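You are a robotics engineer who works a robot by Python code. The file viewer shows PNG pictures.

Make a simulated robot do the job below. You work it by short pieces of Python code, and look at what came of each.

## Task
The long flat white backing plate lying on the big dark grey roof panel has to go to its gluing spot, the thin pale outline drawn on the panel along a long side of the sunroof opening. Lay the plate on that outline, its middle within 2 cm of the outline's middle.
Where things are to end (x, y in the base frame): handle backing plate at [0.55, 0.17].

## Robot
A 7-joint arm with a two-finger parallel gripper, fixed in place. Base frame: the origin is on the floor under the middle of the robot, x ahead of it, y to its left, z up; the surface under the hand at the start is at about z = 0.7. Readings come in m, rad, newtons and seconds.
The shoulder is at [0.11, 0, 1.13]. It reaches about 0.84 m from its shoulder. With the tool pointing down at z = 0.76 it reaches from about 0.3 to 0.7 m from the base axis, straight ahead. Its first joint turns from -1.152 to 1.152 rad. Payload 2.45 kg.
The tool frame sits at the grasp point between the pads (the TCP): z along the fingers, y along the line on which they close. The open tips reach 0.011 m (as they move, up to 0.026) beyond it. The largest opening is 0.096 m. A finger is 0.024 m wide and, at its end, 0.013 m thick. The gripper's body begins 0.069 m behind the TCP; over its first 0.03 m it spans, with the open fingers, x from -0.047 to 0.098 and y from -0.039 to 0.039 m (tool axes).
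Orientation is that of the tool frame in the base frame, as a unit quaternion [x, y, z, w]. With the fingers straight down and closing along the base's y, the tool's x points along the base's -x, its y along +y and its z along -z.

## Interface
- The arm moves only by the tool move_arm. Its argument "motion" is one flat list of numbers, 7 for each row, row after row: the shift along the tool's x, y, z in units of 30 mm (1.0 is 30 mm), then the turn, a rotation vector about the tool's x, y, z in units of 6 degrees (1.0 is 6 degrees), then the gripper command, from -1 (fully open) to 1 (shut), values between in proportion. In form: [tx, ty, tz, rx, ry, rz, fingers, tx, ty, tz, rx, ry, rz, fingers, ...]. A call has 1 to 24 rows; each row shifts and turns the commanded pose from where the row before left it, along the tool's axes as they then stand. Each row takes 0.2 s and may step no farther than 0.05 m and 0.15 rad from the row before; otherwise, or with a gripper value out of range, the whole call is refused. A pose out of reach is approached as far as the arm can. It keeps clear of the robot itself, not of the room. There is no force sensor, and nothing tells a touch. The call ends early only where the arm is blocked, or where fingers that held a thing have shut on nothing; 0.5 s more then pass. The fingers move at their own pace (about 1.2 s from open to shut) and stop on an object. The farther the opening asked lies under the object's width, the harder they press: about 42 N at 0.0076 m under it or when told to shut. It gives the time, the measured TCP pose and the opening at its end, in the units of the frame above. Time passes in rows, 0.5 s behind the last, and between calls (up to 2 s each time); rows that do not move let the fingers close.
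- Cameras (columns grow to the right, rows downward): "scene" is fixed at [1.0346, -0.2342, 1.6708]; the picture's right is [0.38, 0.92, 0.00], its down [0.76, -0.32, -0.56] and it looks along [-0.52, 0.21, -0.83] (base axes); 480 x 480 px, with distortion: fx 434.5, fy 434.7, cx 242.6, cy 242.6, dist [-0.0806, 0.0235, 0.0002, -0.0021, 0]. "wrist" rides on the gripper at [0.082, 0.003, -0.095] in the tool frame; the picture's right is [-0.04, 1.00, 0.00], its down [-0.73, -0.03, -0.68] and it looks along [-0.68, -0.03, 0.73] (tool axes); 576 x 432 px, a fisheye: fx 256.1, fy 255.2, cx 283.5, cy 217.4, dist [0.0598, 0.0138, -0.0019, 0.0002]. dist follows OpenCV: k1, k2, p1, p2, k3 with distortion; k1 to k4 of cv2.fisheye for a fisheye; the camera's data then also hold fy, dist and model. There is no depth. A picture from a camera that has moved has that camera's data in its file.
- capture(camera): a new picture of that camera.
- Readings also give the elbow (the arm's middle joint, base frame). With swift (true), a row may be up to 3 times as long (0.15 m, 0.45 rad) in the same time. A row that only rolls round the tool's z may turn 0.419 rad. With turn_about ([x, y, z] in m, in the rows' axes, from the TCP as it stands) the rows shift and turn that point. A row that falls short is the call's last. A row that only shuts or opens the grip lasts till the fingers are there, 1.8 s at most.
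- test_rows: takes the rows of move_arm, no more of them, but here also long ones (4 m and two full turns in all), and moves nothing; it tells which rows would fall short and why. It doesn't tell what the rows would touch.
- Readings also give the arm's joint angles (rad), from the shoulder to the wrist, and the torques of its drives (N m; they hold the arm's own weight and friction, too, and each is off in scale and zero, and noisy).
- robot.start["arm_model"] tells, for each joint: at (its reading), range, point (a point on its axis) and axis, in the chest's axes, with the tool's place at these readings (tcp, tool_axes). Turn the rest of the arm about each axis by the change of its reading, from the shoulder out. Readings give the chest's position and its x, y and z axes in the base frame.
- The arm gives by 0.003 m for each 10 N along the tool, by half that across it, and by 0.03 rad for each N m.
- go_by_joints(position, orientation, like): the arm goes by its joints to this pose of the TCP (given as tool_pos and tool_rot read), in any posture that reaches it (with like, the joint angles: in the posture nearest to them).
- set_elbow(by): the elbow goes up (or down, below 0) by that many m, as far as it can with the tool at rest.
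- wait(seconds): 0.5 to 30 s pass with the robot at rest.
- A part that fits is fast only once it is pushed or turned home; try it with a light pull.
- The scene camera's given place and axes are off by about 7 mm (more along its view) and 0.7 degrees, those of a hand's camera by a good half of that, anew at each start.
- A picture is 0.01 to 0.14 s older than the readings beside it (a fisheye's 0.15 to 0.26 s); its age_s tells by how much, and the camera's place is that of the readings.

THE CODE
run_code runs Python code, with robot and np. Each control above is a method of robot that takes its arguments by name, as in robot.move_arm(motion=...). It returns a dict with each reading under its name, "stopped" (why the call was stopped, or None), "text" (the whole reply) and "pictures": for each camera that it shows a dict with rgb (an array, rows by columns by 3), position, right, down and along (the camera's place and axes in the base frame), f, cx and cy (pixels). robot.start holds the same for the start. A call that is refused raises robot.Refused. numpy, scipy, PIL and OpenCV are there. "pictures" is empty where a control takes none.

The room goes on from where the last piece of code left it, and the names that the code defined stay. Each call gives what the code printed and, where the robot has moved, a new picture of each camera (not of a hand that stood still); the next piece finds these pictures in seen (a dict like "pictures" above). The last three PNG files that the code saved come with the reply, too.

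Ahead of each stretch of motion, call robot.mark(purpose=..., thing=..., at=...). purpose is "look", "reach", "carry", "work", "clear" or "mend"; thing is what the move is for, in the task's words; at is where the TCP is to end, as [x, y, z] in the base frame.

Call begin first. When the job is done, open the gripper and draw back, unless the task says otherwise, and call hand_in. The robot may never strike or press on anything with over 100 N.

Request:
begin()

```text
The code runs in /workdir/runs/start0.
t: 0.0
tool_pos: [0.4311, -0.0635, 1.0493]
tool_rot: [0.0, 1.0, 0.0, 0.0]
finger_gap: 0.0961
joint angles: [0.178, 0.182, -0.017, 2.11, 0.003, 0.848, -0.197]
joint torques: [0.34, -6.58, 0.02, -3.2, -0.01, 0.02, 0.02]
elbow: [0.1946, -0.0153, 1.4458]
chest position: [0.1094, 0.0002, 1.1307]
chest axes: [[1.0, -0.0002, 0.0], [0.0002, 1.0, 0.0], [0.0, 0.0, 1.0]]
at 0 s; pictures: scene, wrist
```

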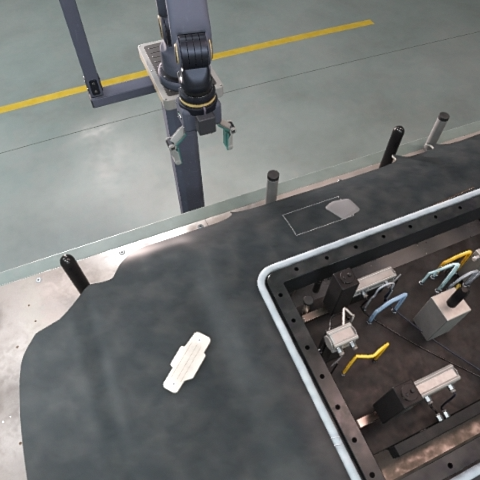

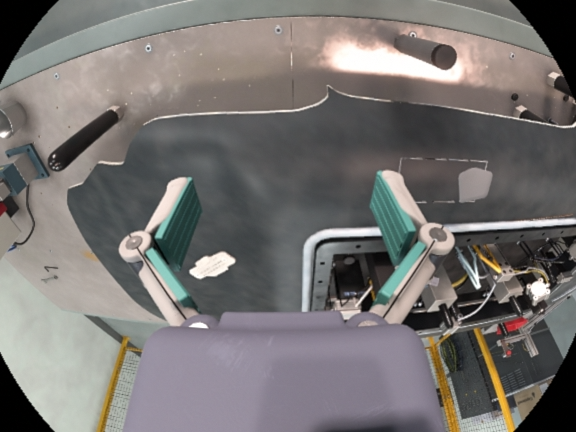

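```python
from PIL import Image
import cv2
print(robot.start.keys())
print(robot.start['arm_model'])
P=robot.start['pictures']
for k,v in P.items():
    print(k,{a:b for a,b in v.items() if a!='rgb'})
s=P['scene']['rgb']; w=P['wrist']['rgb']
def crop(im,x0,y0,x1,y1,sc,name):
    Image.fromarray(im[y0:y1,x0:x1]).resize(((x1-x0)*sc,(y1-y0)*sc),Image.BICUBIC).save(name)
crop(s,260,170,390,260,8,'a.png')
crop(s,140,315,240,410,8,'b.png')
crop(w,380,130,520,230,7,'c.png')
```

```text
dict_keys(['stopped', 'text', 't', 'tool_pos', 'tool_rot', 'finger_gap', 'joint angles', 'joint torques', 'elbow', 'chest position', 'chest axes', 'pictures', 'arm_model'])
{'at': [0.17767, 0.18151, -0.0171, 2.11098, 0.00401, 0.8491, -0.19722], 'range': [[-1.11701, 1.11701], [-1.46608, 2.05949], [-2.56563, 2.56563], [0.03491, 2.56563], [-2.86234, 2.86234], [-2.00713, 2.00713], [-3.00197, 3.00197]], 'point': [[0.0, 0.0, -0.116], [0.0, 0.0, 0.0], [0.0172, -0.0031, 0.0951], [0.0841, -0.0156, 0.3121], [0.1722, -0.0331, 0.27], [0.3212, -0.0629, 0.1363], [0.3212, -0.0629, 0.0713]], 'axis': [[0.0, 0.0, -1.0], [0.1768, 0.9842, 0.0], [0.1777, -0.0319, 0.9836], [0.1934, 0.9811, -0.0031], [0.7361, -0.1472, -0.6606], [0.1961, 0.9806, 0.0], [0.0001, 0.0, -1.0]], 'slides': [False, False, False, False, False, False, False], 'tcp': [0.3212, -0.0629, -0.0803], 'tool_axes': [[-1.0, 0.0, -0.0001], [0.0, 1.0, 0.0], [0.0001, 0.0, -1.0]]}
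scene {'position': array([ 1.0346, -0.2342,  1.6708]), 'right': array([0.3817, 0.9243, 0.    ]), 'down': array([ 0.7639, -0.3154, -0.563 ]), 'along': array([-0.5204,  0.2149, -0.8265]), 'f': 434.5, 'cx': 242.6, 'cy': 242.6, 'fy': 434.7, 'dist': array([-0.0806,  0.0235,  0.0002, -0.0021,  0.    ]), 'model': 'radial', 'age_s': 0.026}
wrist {'position': array([ 0.3493, -0.0596,  1.1442]), 'right': array([ 4.150e-02,  9.992e-01, -1.000e-04]), 'down': array([ 0.733 , -0.0303,  0.6795]), 'along': array([ 0.679 , -0.0283, -0.7336]), 'f': 256.1, 'cx': 283.5, 'cy': 217.4, 'fy': 255.2, 'dist': array([ 0.0598,  0.0138, -0.0019,  0.0002]), 'model': 'fisheye', 'age_s': 0.183}
at 0 s; pictures: a.png, b.png, c.png
```

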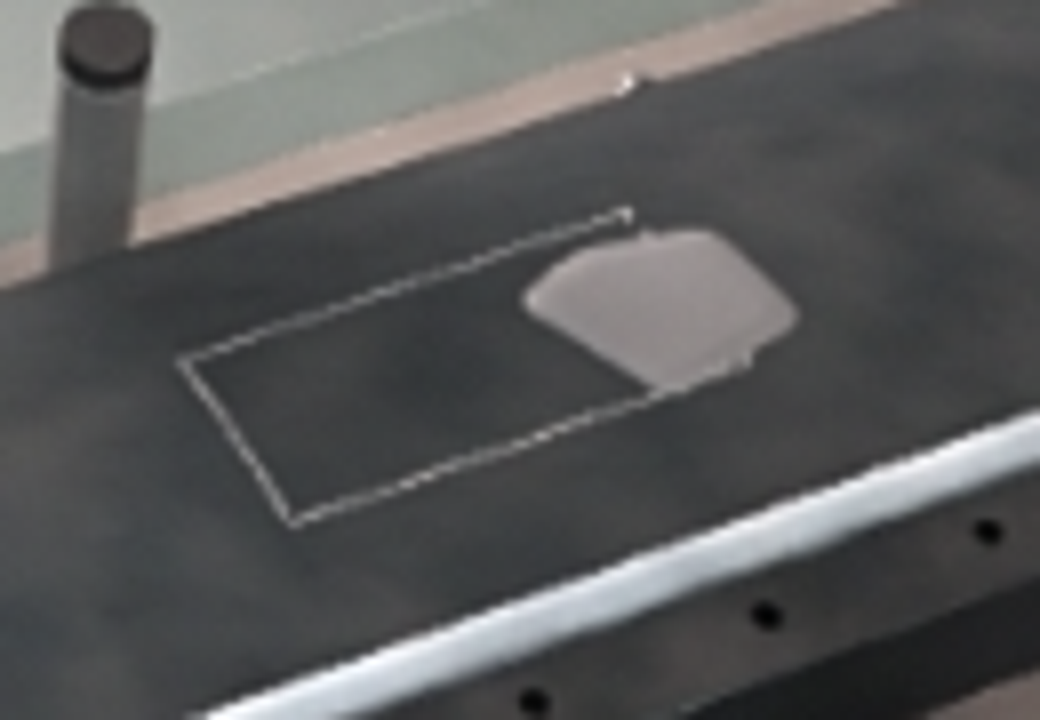

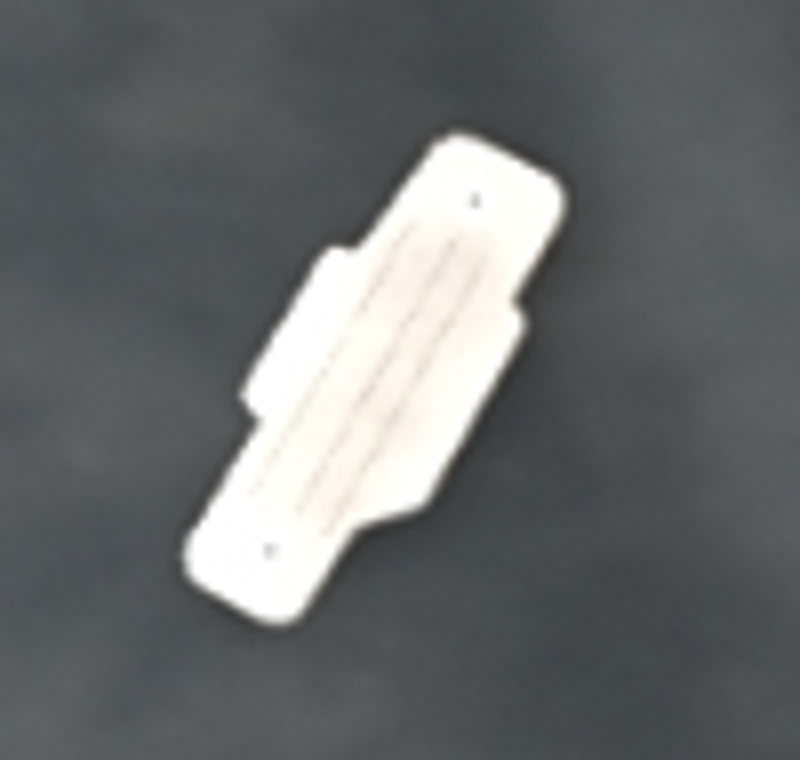

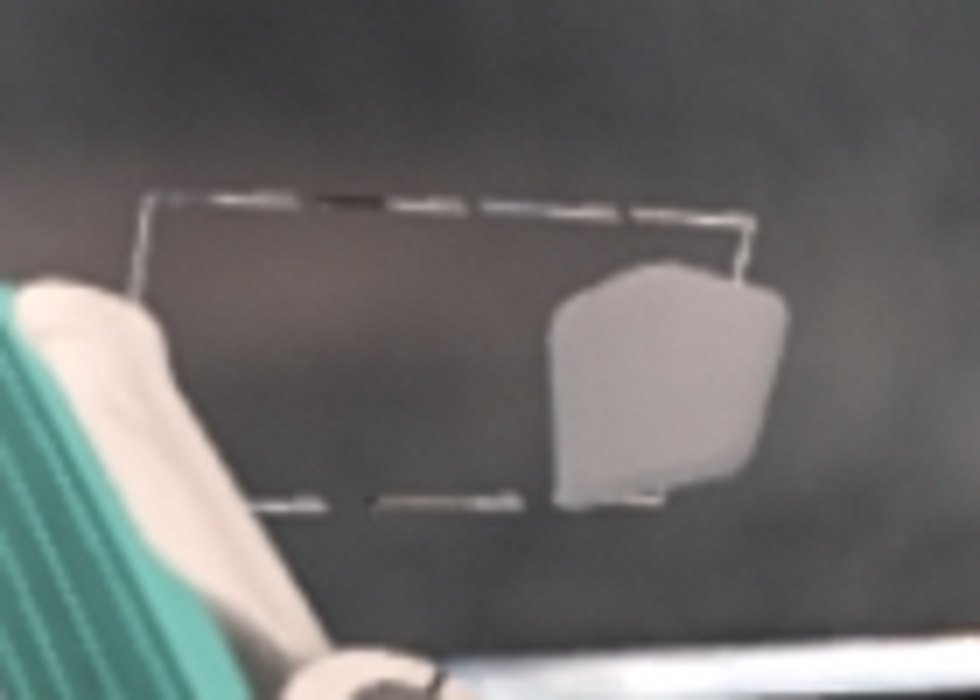

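```python
from scipy.spatial.transform import Rotation as Rot
def ray(c,uv):
    K=np.array([[c['f'],0,c['cx']],[0,c['fy'],c['cy']],[0,0,1.]])
    p=np.array(uv,float).reshape(-1,1,2)
    if c['model']=='fisheye': n=cv2.fisheye.undistortPoints(p,K,np.array(c['dist'],float))
    else: n=cv2.undistortPoints(p,K,np.array(c['dist'],float))
    n=n.reshape(-1,2)
    d=n[:,:1]*c['right']+n[:,1:]*c['down']+c['along']
    return d/np.linalg.norm(d,axis=1,keepdims=True)
def proj(c,X):
    K=np.array([[c['f'],0,c['cx']],[0,c['fy'],c['cy']],[0,0,1.]])
    X=np.array(X,float).reshape(-1,3)-c['position']
    Xc=np.stack([X@c['right'],X@c['down'],X@c['along']],1).reshape(-1,1,3)
    if c['model']=='fisheye': p,_=cv2.fisheye.projectPoints(Xc,np.zeros(3),np.zeros(3),K,np.array(c['dist'],float))
    else: p,_=cv2.projectPoints(Xc,np.zeros(3),np.zeros(3),K,np.array(c['dist'],float))
    return p.reshape(-1,2)
def onz(c,uv,z):
    d=ray(c,uv); t=(z-c['position'][2])/d[:,2]
    return c['position']+d*t[:,None]
def tri(obs):
    A=np.zeros((3,3));b=np.zeros(3)
    L=[]
    for c,uv in obs:
        d=ray(c,uv)[0];M=np.eye(3)-np.outer(d,d);A+=M;b+=M@c['position'];L.append((M,c['position']))
    X=np.linalg.solve(A,b)
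    return X,[float(np.linalg.norm(M@(X-p))) for M,p in L]
np.set_printoptions(precision=4,suppress=True)
S0=P['scene'];W0=P['wrist']
def un(x0,y0,sc,p): return (x0+(p[0]+.5)/sc-.5,y0+(p[1]+.5)/sc-.5)
pairs={'o1':((182,360),(150,198)),'o2':((630,211),(752,220)),'o3':((752,362),(664,500)),
 'g1':((522,298),(553,318)),'g2':((715,230),(786,297)),'g3':((800,316),(745,474)),'g4':((657,393),(560,505)),'g5':((585,248),(668,262))}
for k,(a,b) in pairs.items():
    print(k,tri([(S0,un(260,170,8,a)),(W0,un(380,130,7,b))]))
crop(w,175,235,255,295,12,'c.png')
Image.fromarray(s).resize((1200,1200),Image.BICUBIC).save('a.png')
Image.fromarray(w).resize((1440,1080),Image.BICUBIC).save('b.png')
```

```text
o1 (array([0.5004, 0.0825, 0.8798]), [0.003301984742955626, 0.0033019847429556874])
o2 (array([0.5018, 0.2287, 0.8764]), [0.007227683971091366, 0.007227683971091379])
o3 (array([0.569 , 0.2302, 0.8845]), [0.005530025761211465, 0.005530025761211511])
g1 (array([0.5225, 0.1796, 0.8836]), [0.006148865777690944, 0.0061488657776910234])
g2 (array([0.5193, 0.2473, 0.8777]), [0.007758039298362726, 0.007758039298362838])
g3 (array([0.561 , 0.2505, 0.8855]), [0.006387815802091021, 0.006387815802091184])
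g4 (array([0.5686, 0.199 , 0.886 ]), [0.004819447476163275, 0.004819447476163434])
g5 (array([0.5109, 0.2076, 0.8795]), [0.006891451667586497, 0.006891451667586481])
at 0 s; pictures: c.png, a.png, b.png
```

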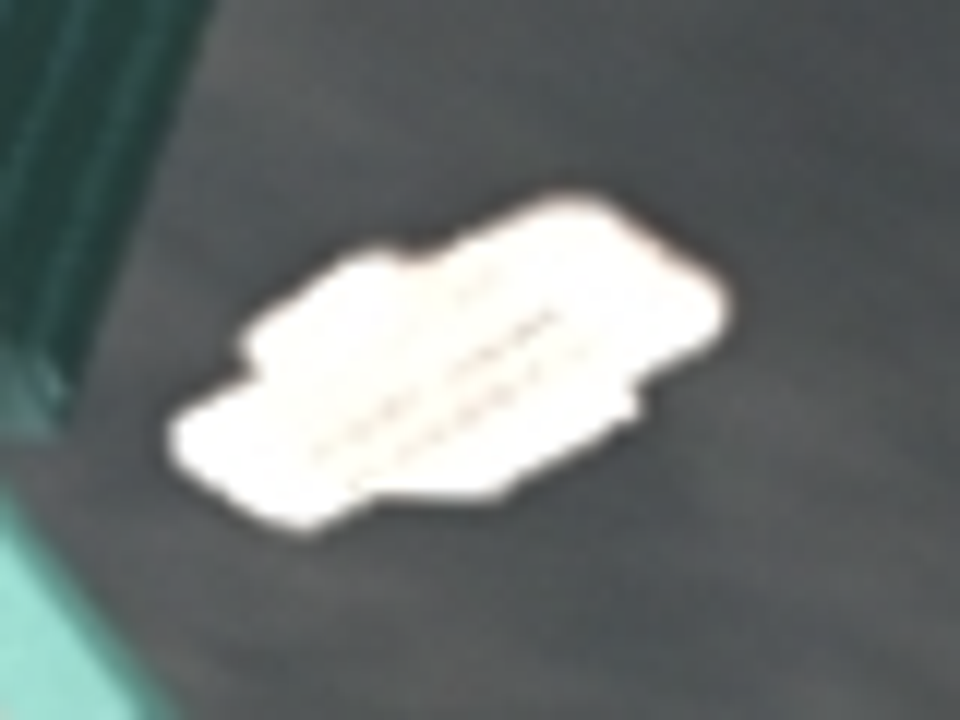

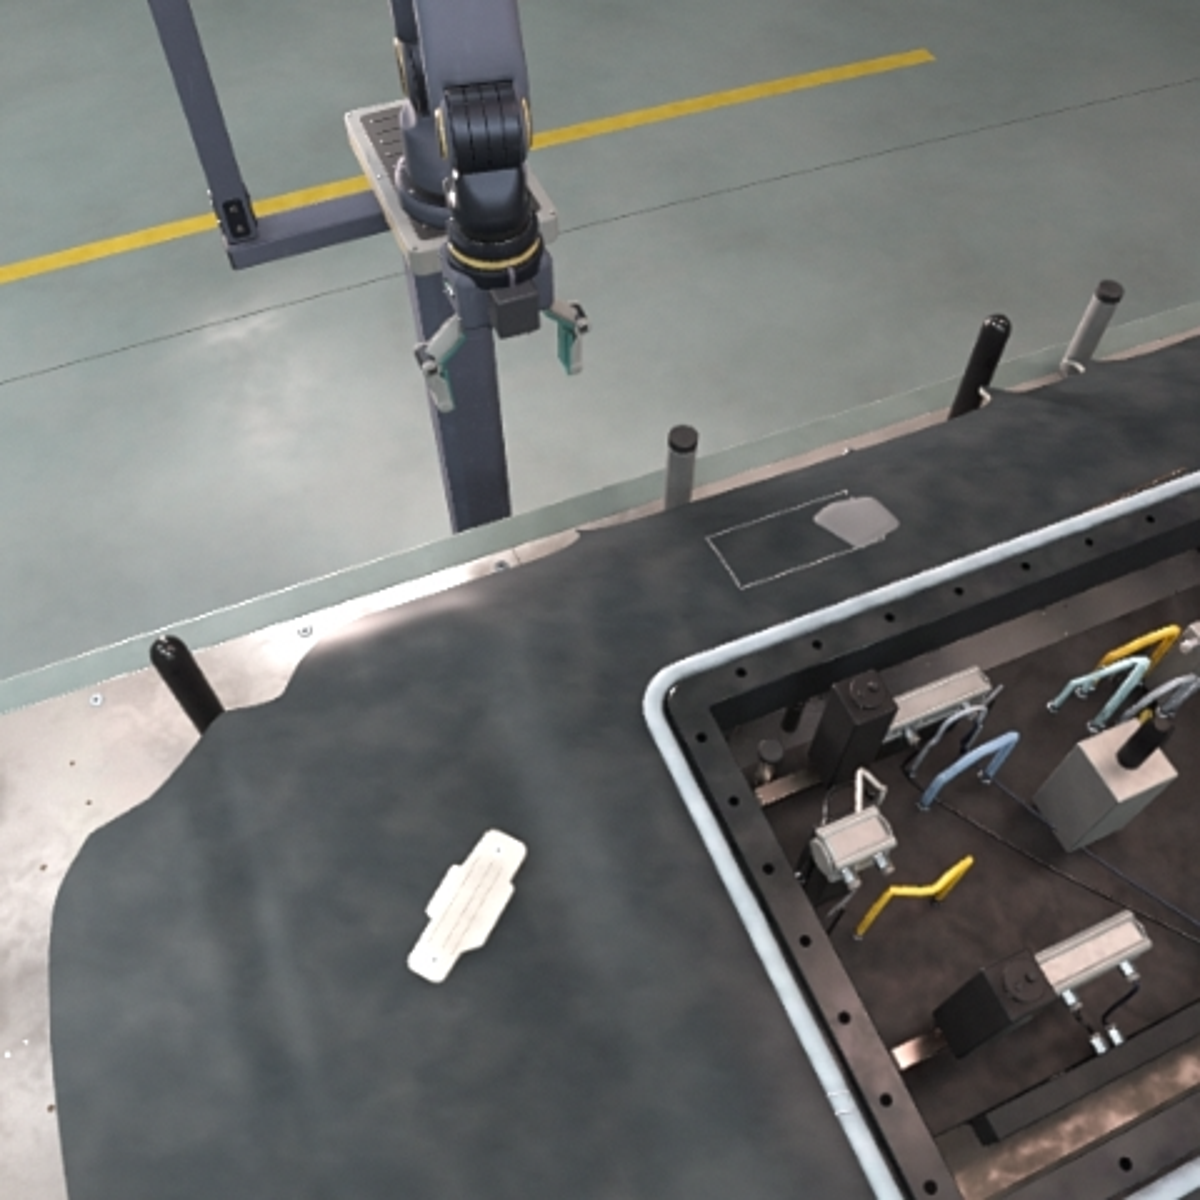

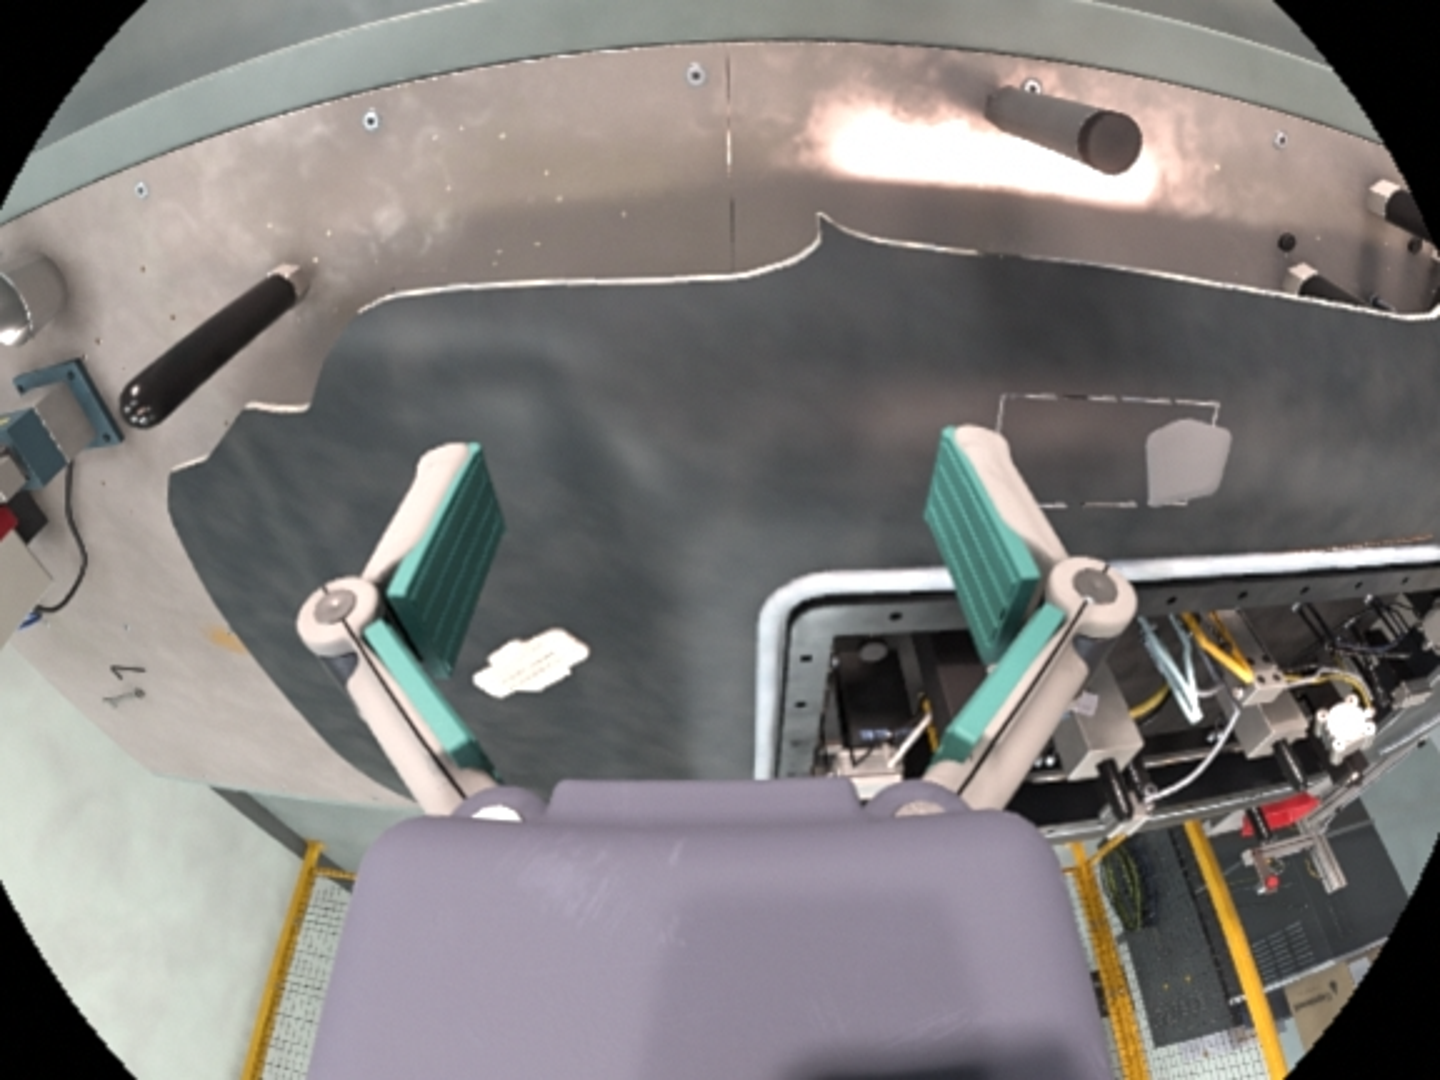

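```python
pp={'A':((452,134),(570,195)),'B':((565,190),(727,305)),'C':((527,322),(640,412)),'D':((427,507),(497,497)),'E':((358,527),(372,497)),'F':((290,625),(308,532)),'G':((184,562),(168,438)),'H':((241,398),(243,345)),'I':((333,247),(375,250)),'J':((357,249),(420,263)),'K':((259,422),(259,378)),'L':((514,300),(634,385))}
for k,(a,b) in pp.items():
    print(k,tri([(S0,un(140,315,8,a)),(W0,un(175,235,12,b))]))
lm={'post':((683,437),(1112,141)),'blackpost':((165,648),(138,405)),'scr1':((305,630),(371,121)),'scr2':((96,699),(141,190)),'scr3':((502,566),(696,75)),'tip':((577,531),(821,213))}
for k,(a,b) in lm.items():
    print(k,tri([(S0,un(0,0,2.5,a)),(W0,un(0,0,2.5,b))]))
print(proj(S0,[[0.4311,-0.0635-0.052,1.0383],[0.4311,-0.0635+0.052,1.0383]])*2.5)
print(proj(W0,[[0.4311-.012,-0.0635-0.048,1.0383],[0.4311+.012,-0.0635-0.048,1.0383],[0.4311-.012,-0.0635+0.048,1.0383],[0.4311+.012,-0.0635+0.048,1.0383]])*2.5)
crop(s,150,90,260,180,9,'a.png')
```

```text
A (array([ 0.6874, -0.1863,  0.8601]), [0.004216182594194092, 0.0042161825941940834])
B (array([ 0.7121, -0.1661,  0.8616]), [0.0034996024397115745, 0.003499602439711584])
C (array([ 0.7403, -0.1859,  0.8613]), [0.003781533250332389, 0.003781533250332381])
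D (array([ 0.7728, -0.2208,  0.8556]), [0.0058519904351127024, 0.005851990435112715])
E (array([ 0.771 , -0.2398,  0.8574]), [0.003318840030697778, 0.003318840030697818])
F (array([ 0.7868, -0.2595,  0.8543]), [0.005747859491976381, 0.0057478594919763894])
G (array([ 0.7627, -0.2785,  0.8515]), [0.005483732541758027, 0.005483732541757954])
H (array([ 0.731 , -0.2539,  0.855 ]), [0.005625272465888091, 0.005625272465888085])
I (array([ 0.7036, -0.2223,  0.8572]), [0.004872809202769816, 0.004872809202769821])
J (array([ 0.7065, -0.2164,  0.8574]), [0.0055083052558302596, 0.005508305255830267])
K (array([ 0.7384, -0.2523,  0.8562]), [0.0048968595085789775, 0.004896859508579042])
L (array([ 0.7338, -0.1863,  0.8606]), [0.004417965910910118, 0.004417965910910088])
post (array([0.3744, 0.1157, 0.8729]), [0.0055715115231501, 0.005571511523150101])
blackpost (array([ 0.4572, -0.3862,  0.9002]), [0.01238100246879386, 0.012381002468793664])
scr1 (array([ 0.3592, -0.2809,  0.7324]), [0.01138505879203371, 0.011385058792033722])
scr2 (array([ 0.3572, -0.4983,  0.7215]), [0.014516026701079331, 0.014516026701079508])
scr3 (array([ 0.362 , -0.0721,  0.7458]), [0.004514455264593161, 0.00451445526459318])
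tip (array([ 0.4219, -0.0124,  0.8461]), [0.00035785568793004455, 0.0003578556879299845])
[[454.9115 427.6831]
 [576.4038 392.0228]]
[[471.7816 450.7698]
 [500.0558 536.4267]
 [940.9527 434.4772]
 [921.2612 523.4578]]
at 0 s; pictures: a.png
```

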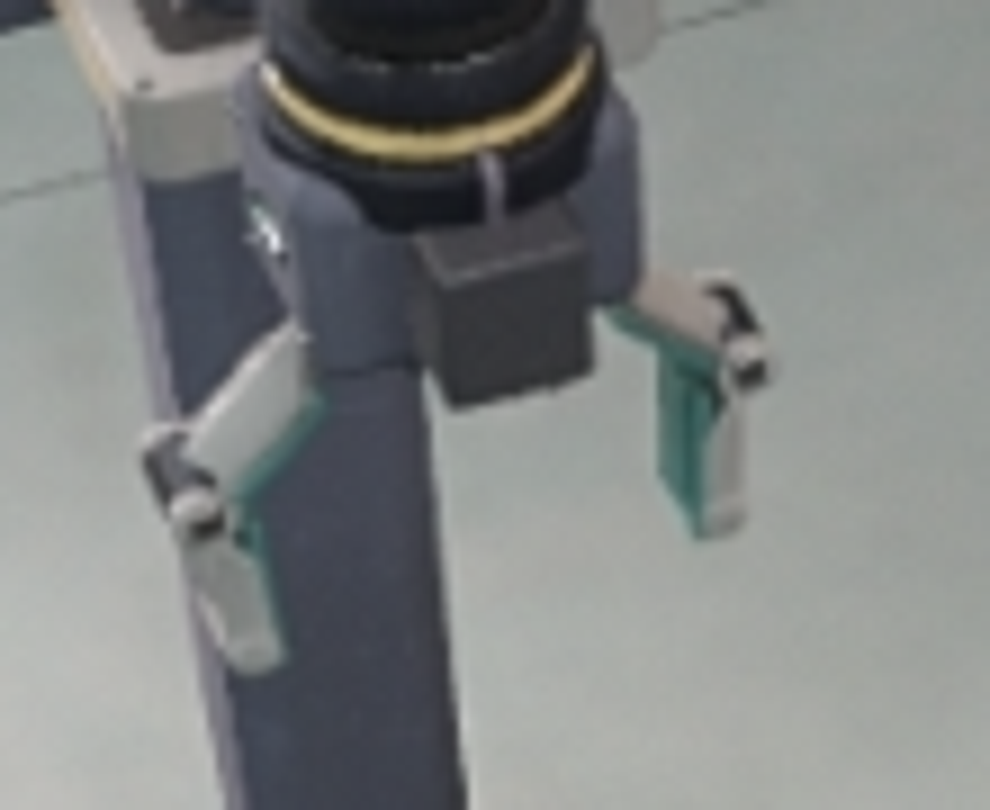

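```python
def cropg(im,x0,y0,x1,y1,sc,name,g=1.0):
    a=(255*(im[y0:y1,x0:x1]/255.)**g).astype(np.uint8)
    Image.fromarray(a).resize(((x1-x0)*sc,(y1-y0)*sc),Image.BICUBIC).save(name)
cropg(s,250,185,480,385,6,'a.png',0.6)
cropg(w,295,210,576,340,5,'b.png',0.7)
cropg(w,110,160,470,340,4,'c.png',0.9)
```

```text
at 0 s; pictures: a.png, b.png, c.png
```

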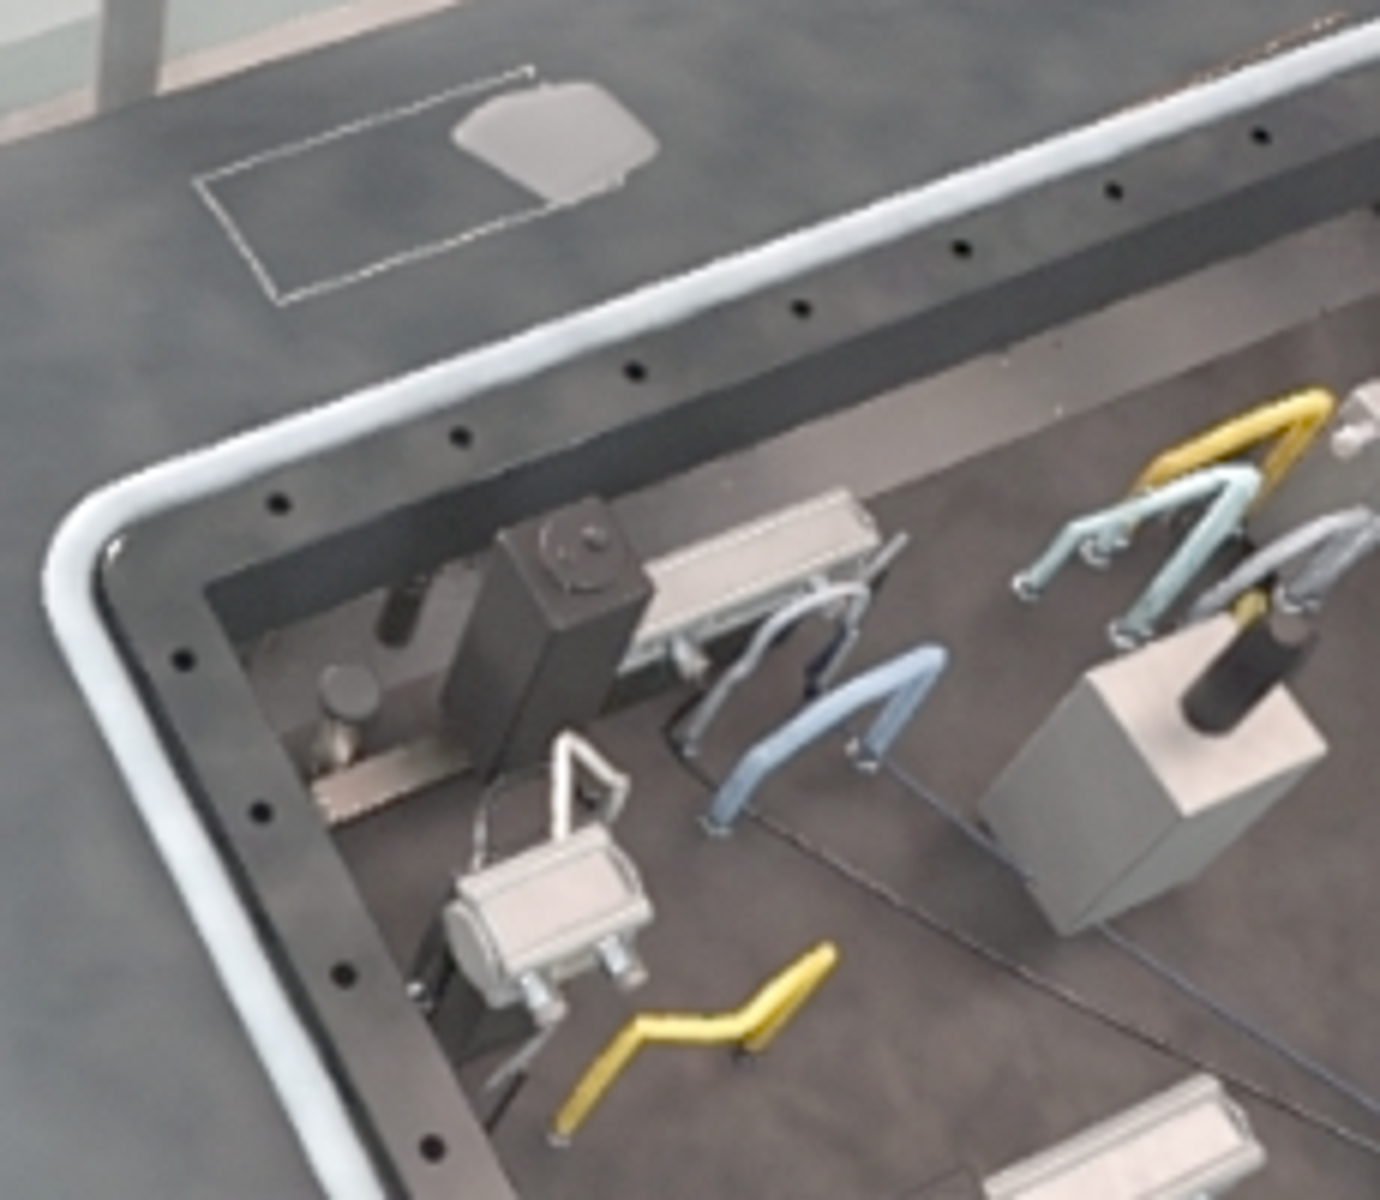

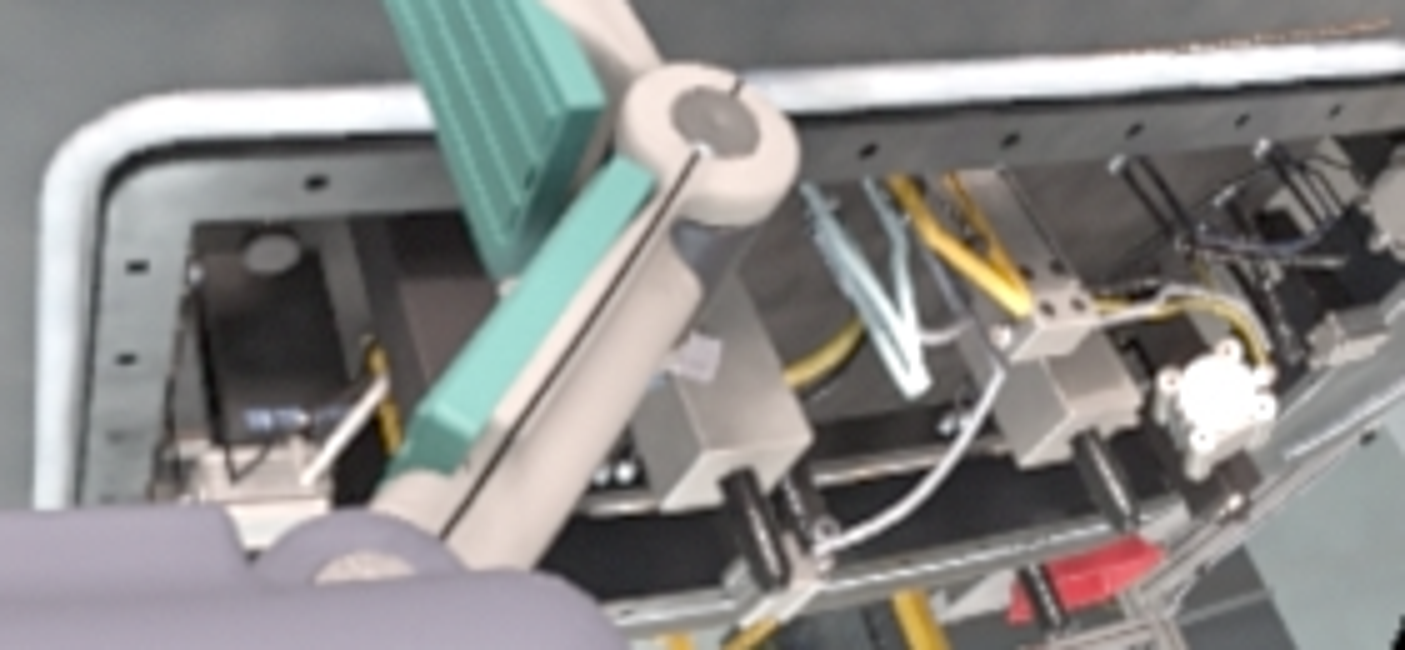

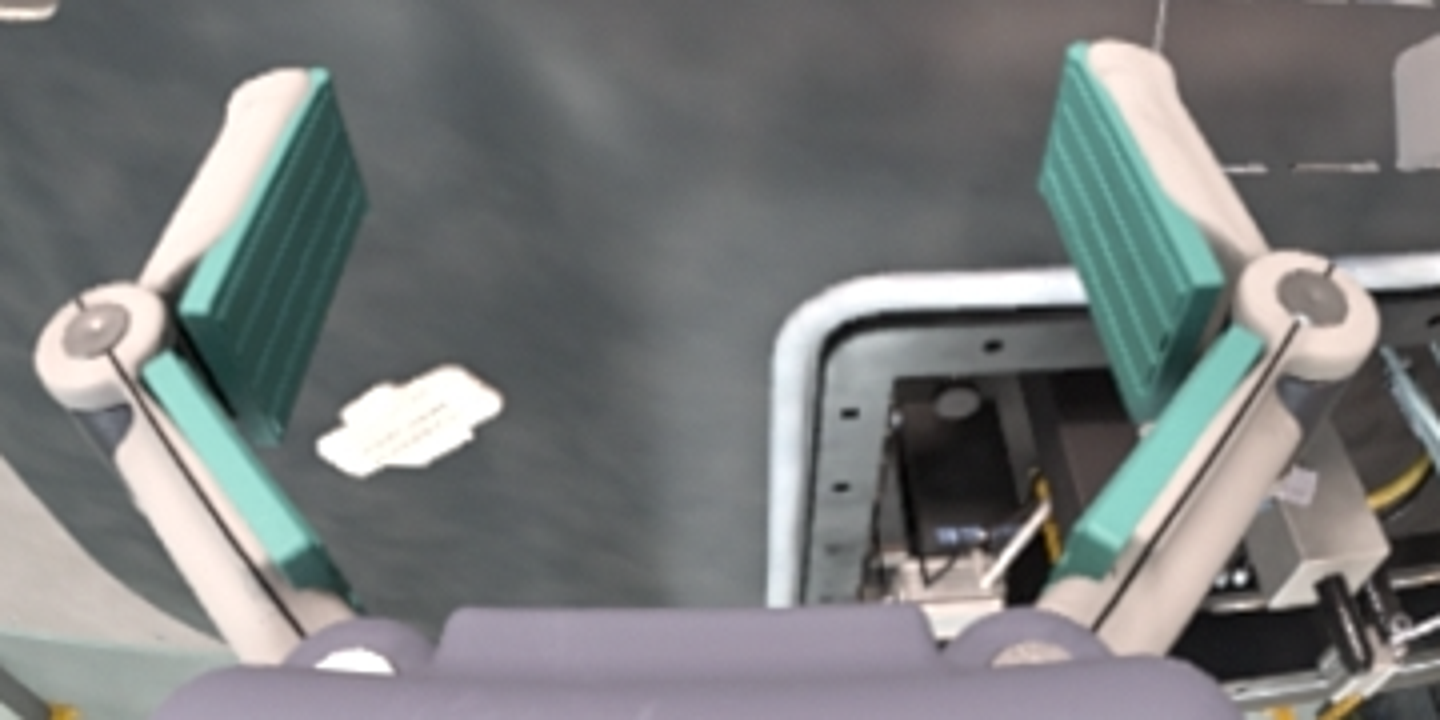

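```python
from scipy.optimize import least_squares
def pose_of(r): return np.array(r['tool_pos'],float),Rot.from_quat(r['tool_rot'])
p0,R0=pose_of(robot.start)
views={'S':(S0,None),'W0':(W0,(p0,R0))}
obs={}
def add(name,view,uv,sig=0.6): obs.setdefault(name,{})[view]=(np.array(uv,float),sig)
for k,(a,b) in pairs.items():
    sg=0.5 if k[0]=='o' else 1.0
    add(k,'S',un(260,170,8,a),sg);add(k,'W0',un(380,130,7,b),sg)
for k,(a,b) in pp.items():
    add(k,'S',un(140,315,8,a),1.2);add(k,'W0',un(175,235,12,b),1.2)
for k,(a,b) in lm.items():
    sg=2 if k in('blackpost',) else 0.6
    add(k,'S',un(0,0,2.5,a),sg);add(k,'W0',un(0,0,2.5,b),sg)
hs={'h1':((279,503),(316,182)),'k1':((183,660),(137,266)),'k2':((261,812),(126,358)),'h5':((961,248),(868,150)),'h6':((1114,191),(1011,139)),'h7':((1260,135),(1135,129)),'fc':((202,587),(192,223)),'disc':((350,689),(272,252))}
for k,(a,b) in hs.items():
    add(k,'S',un(250,185,6,a),.4);add(k,'W0',un(295,210,5,b),.4)
    print(k,tri([(S0,obs[k]['S'][0]),(W0,obs[k]['W0'][0])]))
def corr(view,x):
    c,tp=views[view]; c=dict(c)
    if tp is None: dp=x[0:3];dR=Rot.from_rotvec(x[3:6])
    else: dp=tp[1].apply(x[6:9]);dR=Rot.from_rotvec(tp[1].apply(x[9:12]))
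    c['position']=c['position']+dp
    for a in('right','down','along'): c[a]=dR.apply(c[a])
    return c
# known points (fingertips): (view, world point, uv, sigma)
known=[]
def tw(p,R,v): return p+R.apply(v)
for v,uv in [((0.011,-0.048,0.011),(329,70)),((-0.011,-0.048,0.011),(368,205)),((0.011,0.048,0.011),(1068,44)),((-0.011,0.048,0.011),(1038,185))]:
    known.append(('W0',tw(p0,R0,v),np.array(un(110,160,4,uv)),2.0))
known.append(('S',tw(p0,R0,(-0.011,-0.048,0.011)),np.array(un(150,90,9,(288,662))),.8))
known.append(('S',tw(p0,R0,(-0.011,0.048,0.011)),np.array(un(150,90,9,(696,541))),.8))
known.append(('S',tw(p0,R0,(0.011,0.048,0.011)),np.array(un(150,90,9,(658,470))),.8))
def BA(extra=None,verbose=True):
    names=[k for k in obs if len(obs[k])>1]
    X0=np.array([tri([(views[v][0],o[0]) for v,o in obs[k].items()])[0] for k in names])
    def res(x):
        X=x[12:].reshape(-1,3);D=dict(zip(names,X));r=[]
        cs={v:corr(v,x) for v in views}
        for v in views:
            ks=[k for k in names if v in obs[k]]
            if not ks: continue
            pr=proj(cs[v],[D[k] for k in ks])
            r+=list(((pr-np.array([obs[k][v][0] for k in ks]))/np.array([obs[k][v][1] for k in ks])[:,None]).ravel())
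        for v,Xk,uv,sg in known: r+=list((proj(cs[v],Xk)[0]-uv)/sg)
        r+=list(x[0:3]/0.008)+list(x[3:6]/0.012)+list(x[6:9]/0.004)+list(x[9:12]/0.007)
        if extra: r+=extra(D)
        return np.array(r)
    so=least_squares(res,np.r_[np.zeros(12),X0.ravel()],loss='soft_l1',x_scale=0.01)
    x=so.x;D=dict(zip(names,x[12:].reshape(-1,3)))
    C=np.linalg.inv(so.jac.T@so.jac);sd=np.sqrt(np.diag(C))
    if verbose:
        print('cost',so.cost,'cams',x[:12],'sd',sd[:12])
        for i,k in enumerate(names):
            print(k,D[k],sd[12+3*i:15+3*i],{v:round(float(np.linalg.norm(proj(corr(v,x),D[k])[0]-o[0])),1) for v,o in obs[k].items()})
        print([ (proj(corr(v,x),Xk)[0]-uv).round(1) for v,Xk,uv,sg in known])
    return x[:12],D
ex=lambda D:[(D['scr1'][2]-D['scr2'][2])/0.001,(D['scr1'][2]-D['scr3'][2])/0.001]
xc,D=BA(ex)
```

```text
h1 (array([0.6478, 0.0445, 0.8926]), [0.001853093538455307, 0.0018530935384552952])
k1 (array([ 0.6891, -0.0101,  0.8904]), [0.0002342659370099034, 0.00023426593700994847])
k2 (array([ 0.7481, -0.0096,  0.8884]), [0.00028292063059131916, 0.00028292063059136795])
h5 (array([0.6643, 0.2948, 0.8936]), [0.032272864254560246, 0.03227286425456029])
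h6 (array([0.6652, 0.3685, 0.8922]), [0.03072670961001613, 0.030726709610016046])
h7 (array([0.6653, 0.4418, 0.8917]), [0.02934162957465562, 0.029341629574655595])
fc (array([0.6667, 0.0067, 0.8912]), [0.0010482749736026487, 0.0010482749736026216])
disc (array([0.7122, 0.0432, 0.8698]), [0.0010503021015137387, 0.00105030210151378])
cost 174.0195601494386 cams [-0.0003  0.0034 -0.0177 -0.001  -0.0134 -0.0057  0.     -0.0018 -0.0029
 -0.003  -0.0004 -0.0008] sd [0.0063 0.005  0.0106 0.0055 0.0087 0.0059 0.0013 0.0011 0.0013 0.0055
 0.0062 0.0056]
o1 [0.5138 0.0906 0.8586] [0.0023 0.0023 0.0031] {'S': 0.2, 'W0': 0.1}
o2 [0.5134 0.2398 0.8583] [0.0028 0.0041 0.0037] {'S': 0.7, 'W0': 0.4}
o3 [0.5818 0.2385 0.871 ] [0.0037 0.0043 0.0041] {'S': 1.5, 'W0': 0.9}
g1 [0.5355 0.1892 0.8659] [0.003  0.0039 0.0039] {'S': 0.4, 'W0': 0.3}
g2 [0.5314 0.2579 0.8607] [0.0032 0.0047 0.0042] {'S': 0.5, 'W0': 0.3}
g3 [0.5739 0.2595 0.8712] [0.0037 0.0049 0.0043] {'S': 1.2, 'W0': 0.8}
g4 [0.5823 0.2074 0.8715] [0.0038 0.0046 0.0044] {'S': 1.4, 'W0': 1.0}
g5 [0.5232 0.2181 0.8614] [0.003  0.0043 0.0041] {'S': 0.5, 'W0': 0.3}
A [ 0.7022 -0.1871  0.8512] [0.0043 0.003  0.004 ] {'S': 0.3, 'W0': 0.3}
B [ 0.7272 -0.1668  0.8534] [0.0045 0.003  0.0041] {'S': 0.3, 'W0': 0.3}
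C [ 0.7549 -0.1865  0.8541] [0.0048 0.0032 0.0042] {'S': 0.2, 'W0': 0.3}
D [ 0.7866 -0.2216  0.8495] [0.0051 0.0036 0.0044] {'S': 0.5, 'W0': 0.6}
E [ 0.7846 -0.2402  0.8514] [0.0051 0.0039 0.0044] {'S': 0.8, 'W0': 1.0}
F [ 0.7998 -0.26    0.8487] [0.0053 0.0039 0.0046] {'S': 0.2, 'W0': 0.2}
G [ 0.7755 -0.279   0.8454] [0.0051 0.004  0.0045] {'S': 0.2, 'W0': 0.2}
H [ 0.7445 -0.2547  0.848 ] [0.0048 0.0037 0.0043] {'S': 0.1, 'W0': 0.1}
I [ 0.7177 -0.2232  0.8492] [0.0045 0.0034 0.0041] {'S': 0.3, 'W0': 0.3}
J [ 0.7208 -0.2172  0.8494] [0.0045 0.0033 0.0041] {'S': 0.1, 'W0': 0.1}
K [ 0.7519 -0.253   0.8495] [0.0048 0.0037 0.0043] {'S': 0.4, 'W0': 0.5}
L [ 0.7485 -0.187   0.8532] [0.0047 0.0031 0.0042] {'S': 0.0, 'W0': 0.0}
post [0.3784 0.131  0.8398] [0.0019 0.0032 0.0042] {'S': 0.1, 'W0': 0.0}
blackpost [ 0.4665 -0.3859  0.8904] [0.0035 0.0056 0.0049] {'S': 0.3, 'W0': 0.2}
scr1 [ 0.3654 -0.2836  0.7082] [0.0027 0.0037 0.0061] {'S': 0.3, 'W0': 0.2}
scr2 [ 0.3653 -0.4979  0.7082] [0.0035 0.0067 0.0061] {'S': 0.8, 'W0': 0.6}
scr3 [ 0.3649 -0.0688  0.708 ] [0.0024 0.0021 0.0061] {'S': 0.4, 'W0': 0.2}
tip [ 0.4303 -0.007   0.8152] [0.0019 0.0018 0.0043] {'S': 0.7, 'W0': 0.3}
h1 [0.6646 0.0475 0.881 ] [0.0033 0.0022 0.0027] {'S': 0.2, 'W0': 0.1}
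k1 [ 0.706  -0.0087  0.8809] [0.0037 0.0021 0.0028] {'S': 0.1, 'W0': 0.1}
k2 [ 0.7646 -0.0088  0.8809] [0.0043 0.0024 0.003 ] {'S': 0.2, 'W0': 0.2}
h5 [0.6692 0.3264 0.8833] [0.0054 0.0054 0.0049] {'S': 1.3, 'W0': 24.1}
h6 [0.6698 0.3971 0.8829] [0.0059 0.0062 0.0053] {'S': 1.3, 'W0': 19.8}
h7 [0.6697 0.4678 0.8832] [0.0059 0.007  0.0053] {'S': 1.2, 'W0': 16.5}
fc [0.6837 0.0086 0.8806] [0.0035 0.002  0.0027] {'S': 0.1, 'W0': 0.1}
disc [0.7288 0.0454 0.86  ] [0.0041 0.0026 0.0032] {'S': 0.4, 'W0': 0.5}
[array([1.3, 1.5]), array([ 1.4, -0.9]), array([0.4, 1.6]), array([ 0.8, -1.3]), array([-1.8, -0.1]), array([-1. , -0.2]), array([-0.8,  0.5])]
at 0 s; pictures: none, as the robot has not moved
```

```python
for k in('h5','h6','h7'): obs.pop(k)
hs={'h4':((801,308),(868,150)),'h5':((961,248),(1011,139)),'h6':((1114,191),(1135,129)),'h7':((1260,135),(1242,120))}
for k,(a,b) in hs.items():
    add(k,'S',un(250,185,6,a),.4);add(k,'W0',un(295,210,5,b),.4)
xc,D=BA(ex)
Sc=corr('S',xc)
o4=onz(Sc,[un(260,170,8,(293,524))],D['o3'][2])[0]
print(o4,(D['o1']+D['o2']+D['o3']+o4)/4)
```

```text
cost 5.581045180258717 cams [ 0.002  -0.0015 -0.0044  0.0023 -0.0226 -0.002  -0.0007 -0.0004 -0.0024
  0.0024  0.0004  0.0003] sd [0.0062 0.0045 0.007  0.0051 0.007  0.0054 0.0011 0.001  0.0011 0.005
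 0.006  0.0053]
o1 [0.5148 0.0907 0.8566] [0.0019 0.002  0.0027] {'S': 0.1, 'W0': 0.1}
o2 [0.5145 0.241  0.8556] [0.0023 0.0032 0.003 ] {'S': 0.2, 'W0': 0.1}
o3 [0.5837 0.2408 0.8674] [0.0026 0.0032 0.003 ] {'S': 0.4, 'W0': 0.3}
g1 [0.5365 0.19   0.8635] [0.0026 0.0033 0.0035] {'S': 0.2, 'W0': 0.1}
g2 [0.5325 0.2593 0.8579] [0.0028 0.004  0.0037] {'S': 0.4, 'W0': 0.3}
g3 [0.5754 0.2615 0.8682] [0.0029 0.0039 0.0036] {'S': 0.2, 'W0': 0.1}
g4 [0.5837 0.2089 0.8687] [0.0029 0.0035 0.0036] {'S': 0.6, 'W0': 0.4}
g5 [0.5242 0.219  0.859 ] [0.0026 0.0036 0.0036] {'S': 0.2, 'W0': 0.2}
A [ 0.7063 -0.1895  0.8479] [0.0036 0.0027 0.0039] {'S': 0.1, 'W0': 0.1}
B [ 0.7315 -0.1688  0.8501] [0.0037 0.0027 0.0039] {'S': 0.1, 'W0': 0.1}
C [ 0.7596 -0.1888  0.8507] [0.0038 0.0028 0.0041] {'S': 0.1, 'W0': 0.1}
D [ 0.7919 -0.2244  0.846 ] [0.0041 0.0033 0.0043] {'S': 0.6, 'W0': 0.8}
E [ 0.79   -0.2433  0.848 ] [0.0041 0.0034 0.0043] {'S': 0.7, 'W0': 0.8}
F [ 0.8056 -0.2635  0.8452] [0.0042 0.0033 0.0045] {'S': 0.3, 'W0': 0.4}
G [ 0.7811 -0.2828  0.8419] [0.0041 0.0033 0.0044] {'S': 0.1, 'W0': 0.1}
H [ 0.7495 -0.2581  0.8446] [0.0039 0.0031 0.0042] {'S': 0.1, 'W0': 0.1}
I [ 0.7222 -0.2261  0.8458] [0.0037 0.0029 0.004 ] {'S': 0.1, 'W0': 0.1}
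J [ 0.7253 -0.22    0.846 ] [0.0037 0.0029 0.004 ] {'S': 0.3, 'W0': 0.3}
K [ 0.757  -0.2564  0.8461] [0.0039 0.0031 0.0042] {'S': 0.2, 'W0': 0.2}
L [ 0.7531 -0.1893  0.8498] [0.0038 0.0028 0.004 ] {'S': 0.2, 'W0': 0.2}
post [0.3791 0.1306 0.8384] [0.0018 0.0026 0.0035] {'S': 0.1, 'W0': 0.0}
blackpost [ 0.4687 -0.3924  0.8869] [0.0035 0.0048 0.0048] {'S': 0.5, 'W0': 0.4}
scr1 [ 0.3659 -0.2889  0.7005] [0.0027 0.0028 0.0046] {'S': 0.2, 'W0': 0.1}
scr2 [ 0.3661 -0.5073  0.7005] [0.0034 0.0046 0.0047] {'S': 0.2, 'W0': 0.1}
scr3 [ 0.3653 -0.0701  0.7004] [0.0023 0.0019 0.0047] {'S': 0.2, 'W0': 0.1}
tip [ 0.4313 -0.0073  0.812 ] [0.0017 0.0015 0.0035] {'S': 0.2, 'W0': 0.1}
h1 [0.6668 0.048  0.8784] [0.0025 0.002  0.0025] {'S': 0.1, 'W0': 0.1}
k1 [ 0.7088 -0.0086  0.8781] [0.0028 0.002  0.0026] {'S': 0.0, 'W0': 0.0}
k2 [ 0.7682 -0.0085  0.8779] [0.0032 0.0022 0.0029] {'S': 0.1, 'W0': 0.1}
fc [0.6862 0.0087 0.8779] [0.0026 0.0019 0.0026] {'S': 0.2, 'W0': 0.2}
disc [0.7319 0.0462 0.8569] [0.003  0.0023 0.0029] {'S': 0.1, 'W0': 0.1}
h4 [0.6665 0.2645 0.8788] [0.003  0.0034 0.003 ] {'S': 0.1, 'W0': 0.1}
h5 [0.6663 0.337  0.8788] [0.0032 0.004  0.0032] {'S': 0.0, 'W0': 0.0}
h6 [0.6664 0.4094 0.8789] [0.0034 0.0046 0.0034] {'S': 0.1, 'W0': 0.0}
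h7 [0.6662 0.4813 0.8794] [0.0037 0.0052 0.0036] {'S': 0.0, 'W0': 0.0}
[array([-0.5,  1. ]), array([-0.2, -1.3]), array([-0.4,  1.4]), array([ 0. , -1.3]), array([-0. , -0.5]), array([ 0.1, -0.2]), array([0.4, 0.5])]
[0.5849 0.0904 0.8674] [0.5495 0.1657 0.8617]
at 0 s; pictures: none, as the robot has not moved
```

```python
from scipy.spatial.transform import Slerp
AM=robot.start['arm_model'];chest=np.array(robot.start['chest position'])
def fk(q):
    R=Rot.identity();t=np.zeros(3);pts=[];axs=[]
    for i in range(7):
        a=R.apply(AM['axis'][i]);p=R.apply(AM['point'][i])+t
        pts.append(p+chest);axs.append(a)
        dR=Rot.from_rotvec(a/np.linalg.norm(a)*(q[i]-AM['at'][i]))
        t=dR.apply(t-p)+p;R=dR*R
    return R.apply(AM['tcp'])+t+chest,R*Rot.from_matrix(np.array(AM['tool_axes']).T),np.array(pts),np.array(axs)
def unit(v): v=np.array(v,float);return v/np.linalg.norm(v)
def toolR(n,u,lean):
    n=unit(n);u=unit(u-n*(n@u));a=np.radians(lean)
    z=-n*np.cos(a)+u*np.sin(a);y=np.cross(n,u);x=np.cross(y,z)
    return Rot.from_matrix(np.stack([x,y,z],1))
def rows_from(p,R,poses):
    out=[]
    for (q,Q,g) in poses:
        out+=list(R.inv().apply(q-p)/0.03)+list((R.inv()*Q).as_rotvec()/np.radians(6))+[g]
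        p,R=q,Q
    return [float(v) for v in out]
def ease(n):
    t=np.arange(1,n+1)/n
    return t*t*(3-2*t)
def bez(ctrl,s):
    c=[np.array(v,float) for v in ctrl]
    while len(c)>1: c=[a*(1-s)+b*s for a,b in zip(c[:-1],c[1:])]
    return c[0]
def path(ctrl,Ra,Rb,n,ga,gb):
    sl=Slerp([0,1],Rot.concatenate([Ra,Rb]))
    return [(bez(ctrl,s),sl(min(s,1)),ga+(gb-ga)*s) for s in ease(n)]
def gcmd(gap): return 1-2*gap/0.096
def chk(rows):
    a=np.array(rows).reshape(-1,7);print(len(a),'rows, max step',np.linalg.norm(a[:,:3],axis=1).max()*.03,'max turn',np.linalg.norm(a[:,3:6],axis=1).max()*np.radians(6))
PX=np.array([D[k] for k in 'ABCDEFGHIJKL'])
co=np.linalg.lstsq(np.c_[PX[:,:2],np.ones(12)],PX[:,2],rcond=None)[0]
npl=unit([-co[0],-co[1],1]);cpl=(D['A']+D['B']+D['F']+D['G'])/4;upl=unit(D['F']+D['G']-D['A']-D['B'])
print(npl,cpl,upl,np.degrees(np.arctan2(upl[1],upl[0])))
for lean in(20,23,25,28,31):
    Rg=toolR(npl,upl,lean);pg=cpl-0.003*upl-0.003*npl-Rg.apply([0.011,0,0.023])
    pre=pg+0.05*npl-0.025*upl
    rows=rows_from(p0,R0,path([p0,pre+[-.05,.04,.1],pre],R0,Rg,15,-1,-.6)+path([pre,pg],Rg,Rg,5,-.6,-.6))
    print(lean,pg,np.linalg.norm(pg-Rg.apply([0,0,.2166])-chest));chk(rows)
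    print(robot.test_rows(motion=rows)['text'])
```

```text
[-0.0258 -0.0744  0.9969] [ 0.7561 -0.2261  0.8463] [ 0.6201 -0.7832 -0.0448] -51.63130157528238
20 [ 0.7552 -0.2274  0.8686] 0.625165158960646
20 rows, max step 0.040573400110790116 max turn 0.09615667623058896
every row is in reach
23 [ 0.7544 -0.2264  0.8688] 0.6157913549974572
20 rows, max step 0.040421170528692534 max turn 0.09798267462963062
every row is in reach
25 [ 0.7538 -0.2257  0.8688] 0.6097438517452586
20 rows, max step 0.04032068862846282 max turn 0.09932357474477324
every row is in reach
28 [ 0.753  -0.2246  0.8688] 0.6010061024537529
20 rows, max step 0.04017179512498256 max turn 0.10151042656636804
every row is in reach
31 [ 0.7522 -0.2236  0.8688] 0.5927058662449435
20 rows, max step 0.040025482775893316 max turn 0.10389589022281087
every row is in reach
at 0 s; pictures: scene, wrist
```

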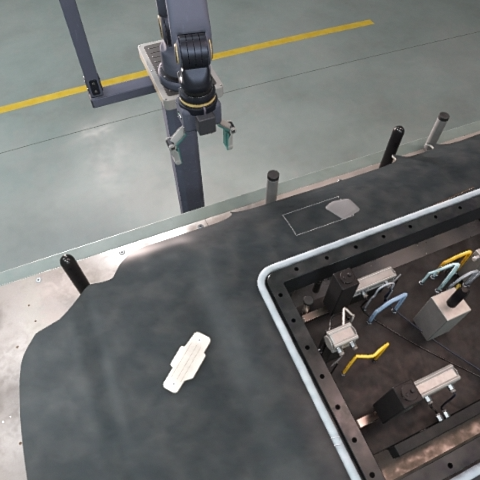

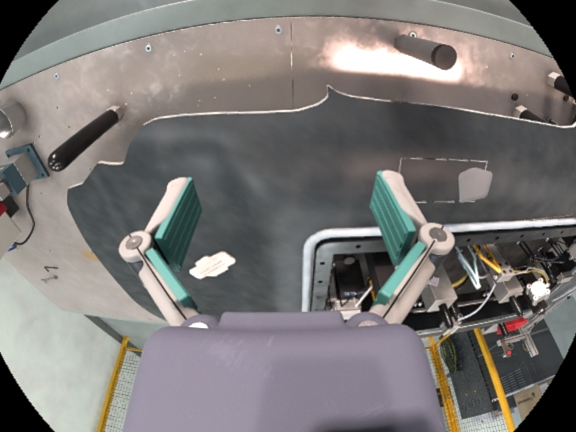

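```python
lean=25
Rg=toolR(npl,upl,lean);pg=cpl-0.003*upl-0.003*npl-Rg.apply([0.011,0,0.023])
pre=pg+0.045*npl-0.021*upl
nd=unit([-0.16,0,1]);ud=np.array([0,-1.,0]);cd=np.array([0.5495,0.1657,0.863])
Rd=toolR(nd,ud,lean);pd=cd-0.003*ud-Rd.apply([0.011,0,0.023])
reach=path([p0,p0+[.12,-.05,0],pre+[-.035,.035,.08],pre],R0,Rg,15,-1,gcmd(0.076))
test=rows_from(p0,R0,reach[2::3]+[(pg,Rg,-.6)]+path([pg,pg+[-.03,.03,.16],pd+[0,0,.16],pd],Rg,Rd,14,1,1))
tr=robot.test_rows(motion=test)['text'];print(tr)
rows=rows_from(p0,R0,reach);chk(rows)
if 'every row' in tr:
    robot.mark(purpose='reach',thing='white backing plate',at=[float(v) for v in pg])
    r1=robot.move_arm(motion=rows);print(r1['text']);print(pre,Rg.as_quat())
    pc,Rc=pre,Rg
```

```text
every row is in reach
15 rows, max step 0.04102440350175594 max turn 0.09932357474477324
t: 3.4
tool_pos: [0.7407, -0.2137, 0.9154]
tool_rot: [0.436, 0.878, -0.057, 0.189]
finger_gap: 0.0759
joint angles: [0.152, 1.218, -0.304, 0.824, 0.117, 0.768, 0.642]
joint torques: [-0.21, -14.95, -1.9, -3.59, -0.23, -0.43, 0.05]
elbow: [0.4171, -0.054, 1.2167]
joints allow a turn about the tool's z of: [2.618, -4.014]
chest position: [0.1094, 0.0002, 1.1307]
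chest axes: [[1.0, 0.0, 0.0], [0.0, 1.0, 0.0], [0.0, 0.0, 1.0]]
[ 0.7396 -0.2126  0.9146] [ 0.434   0.8788 -0.0561  0.1901]
at 3 s; pictures: scene, wrist
```

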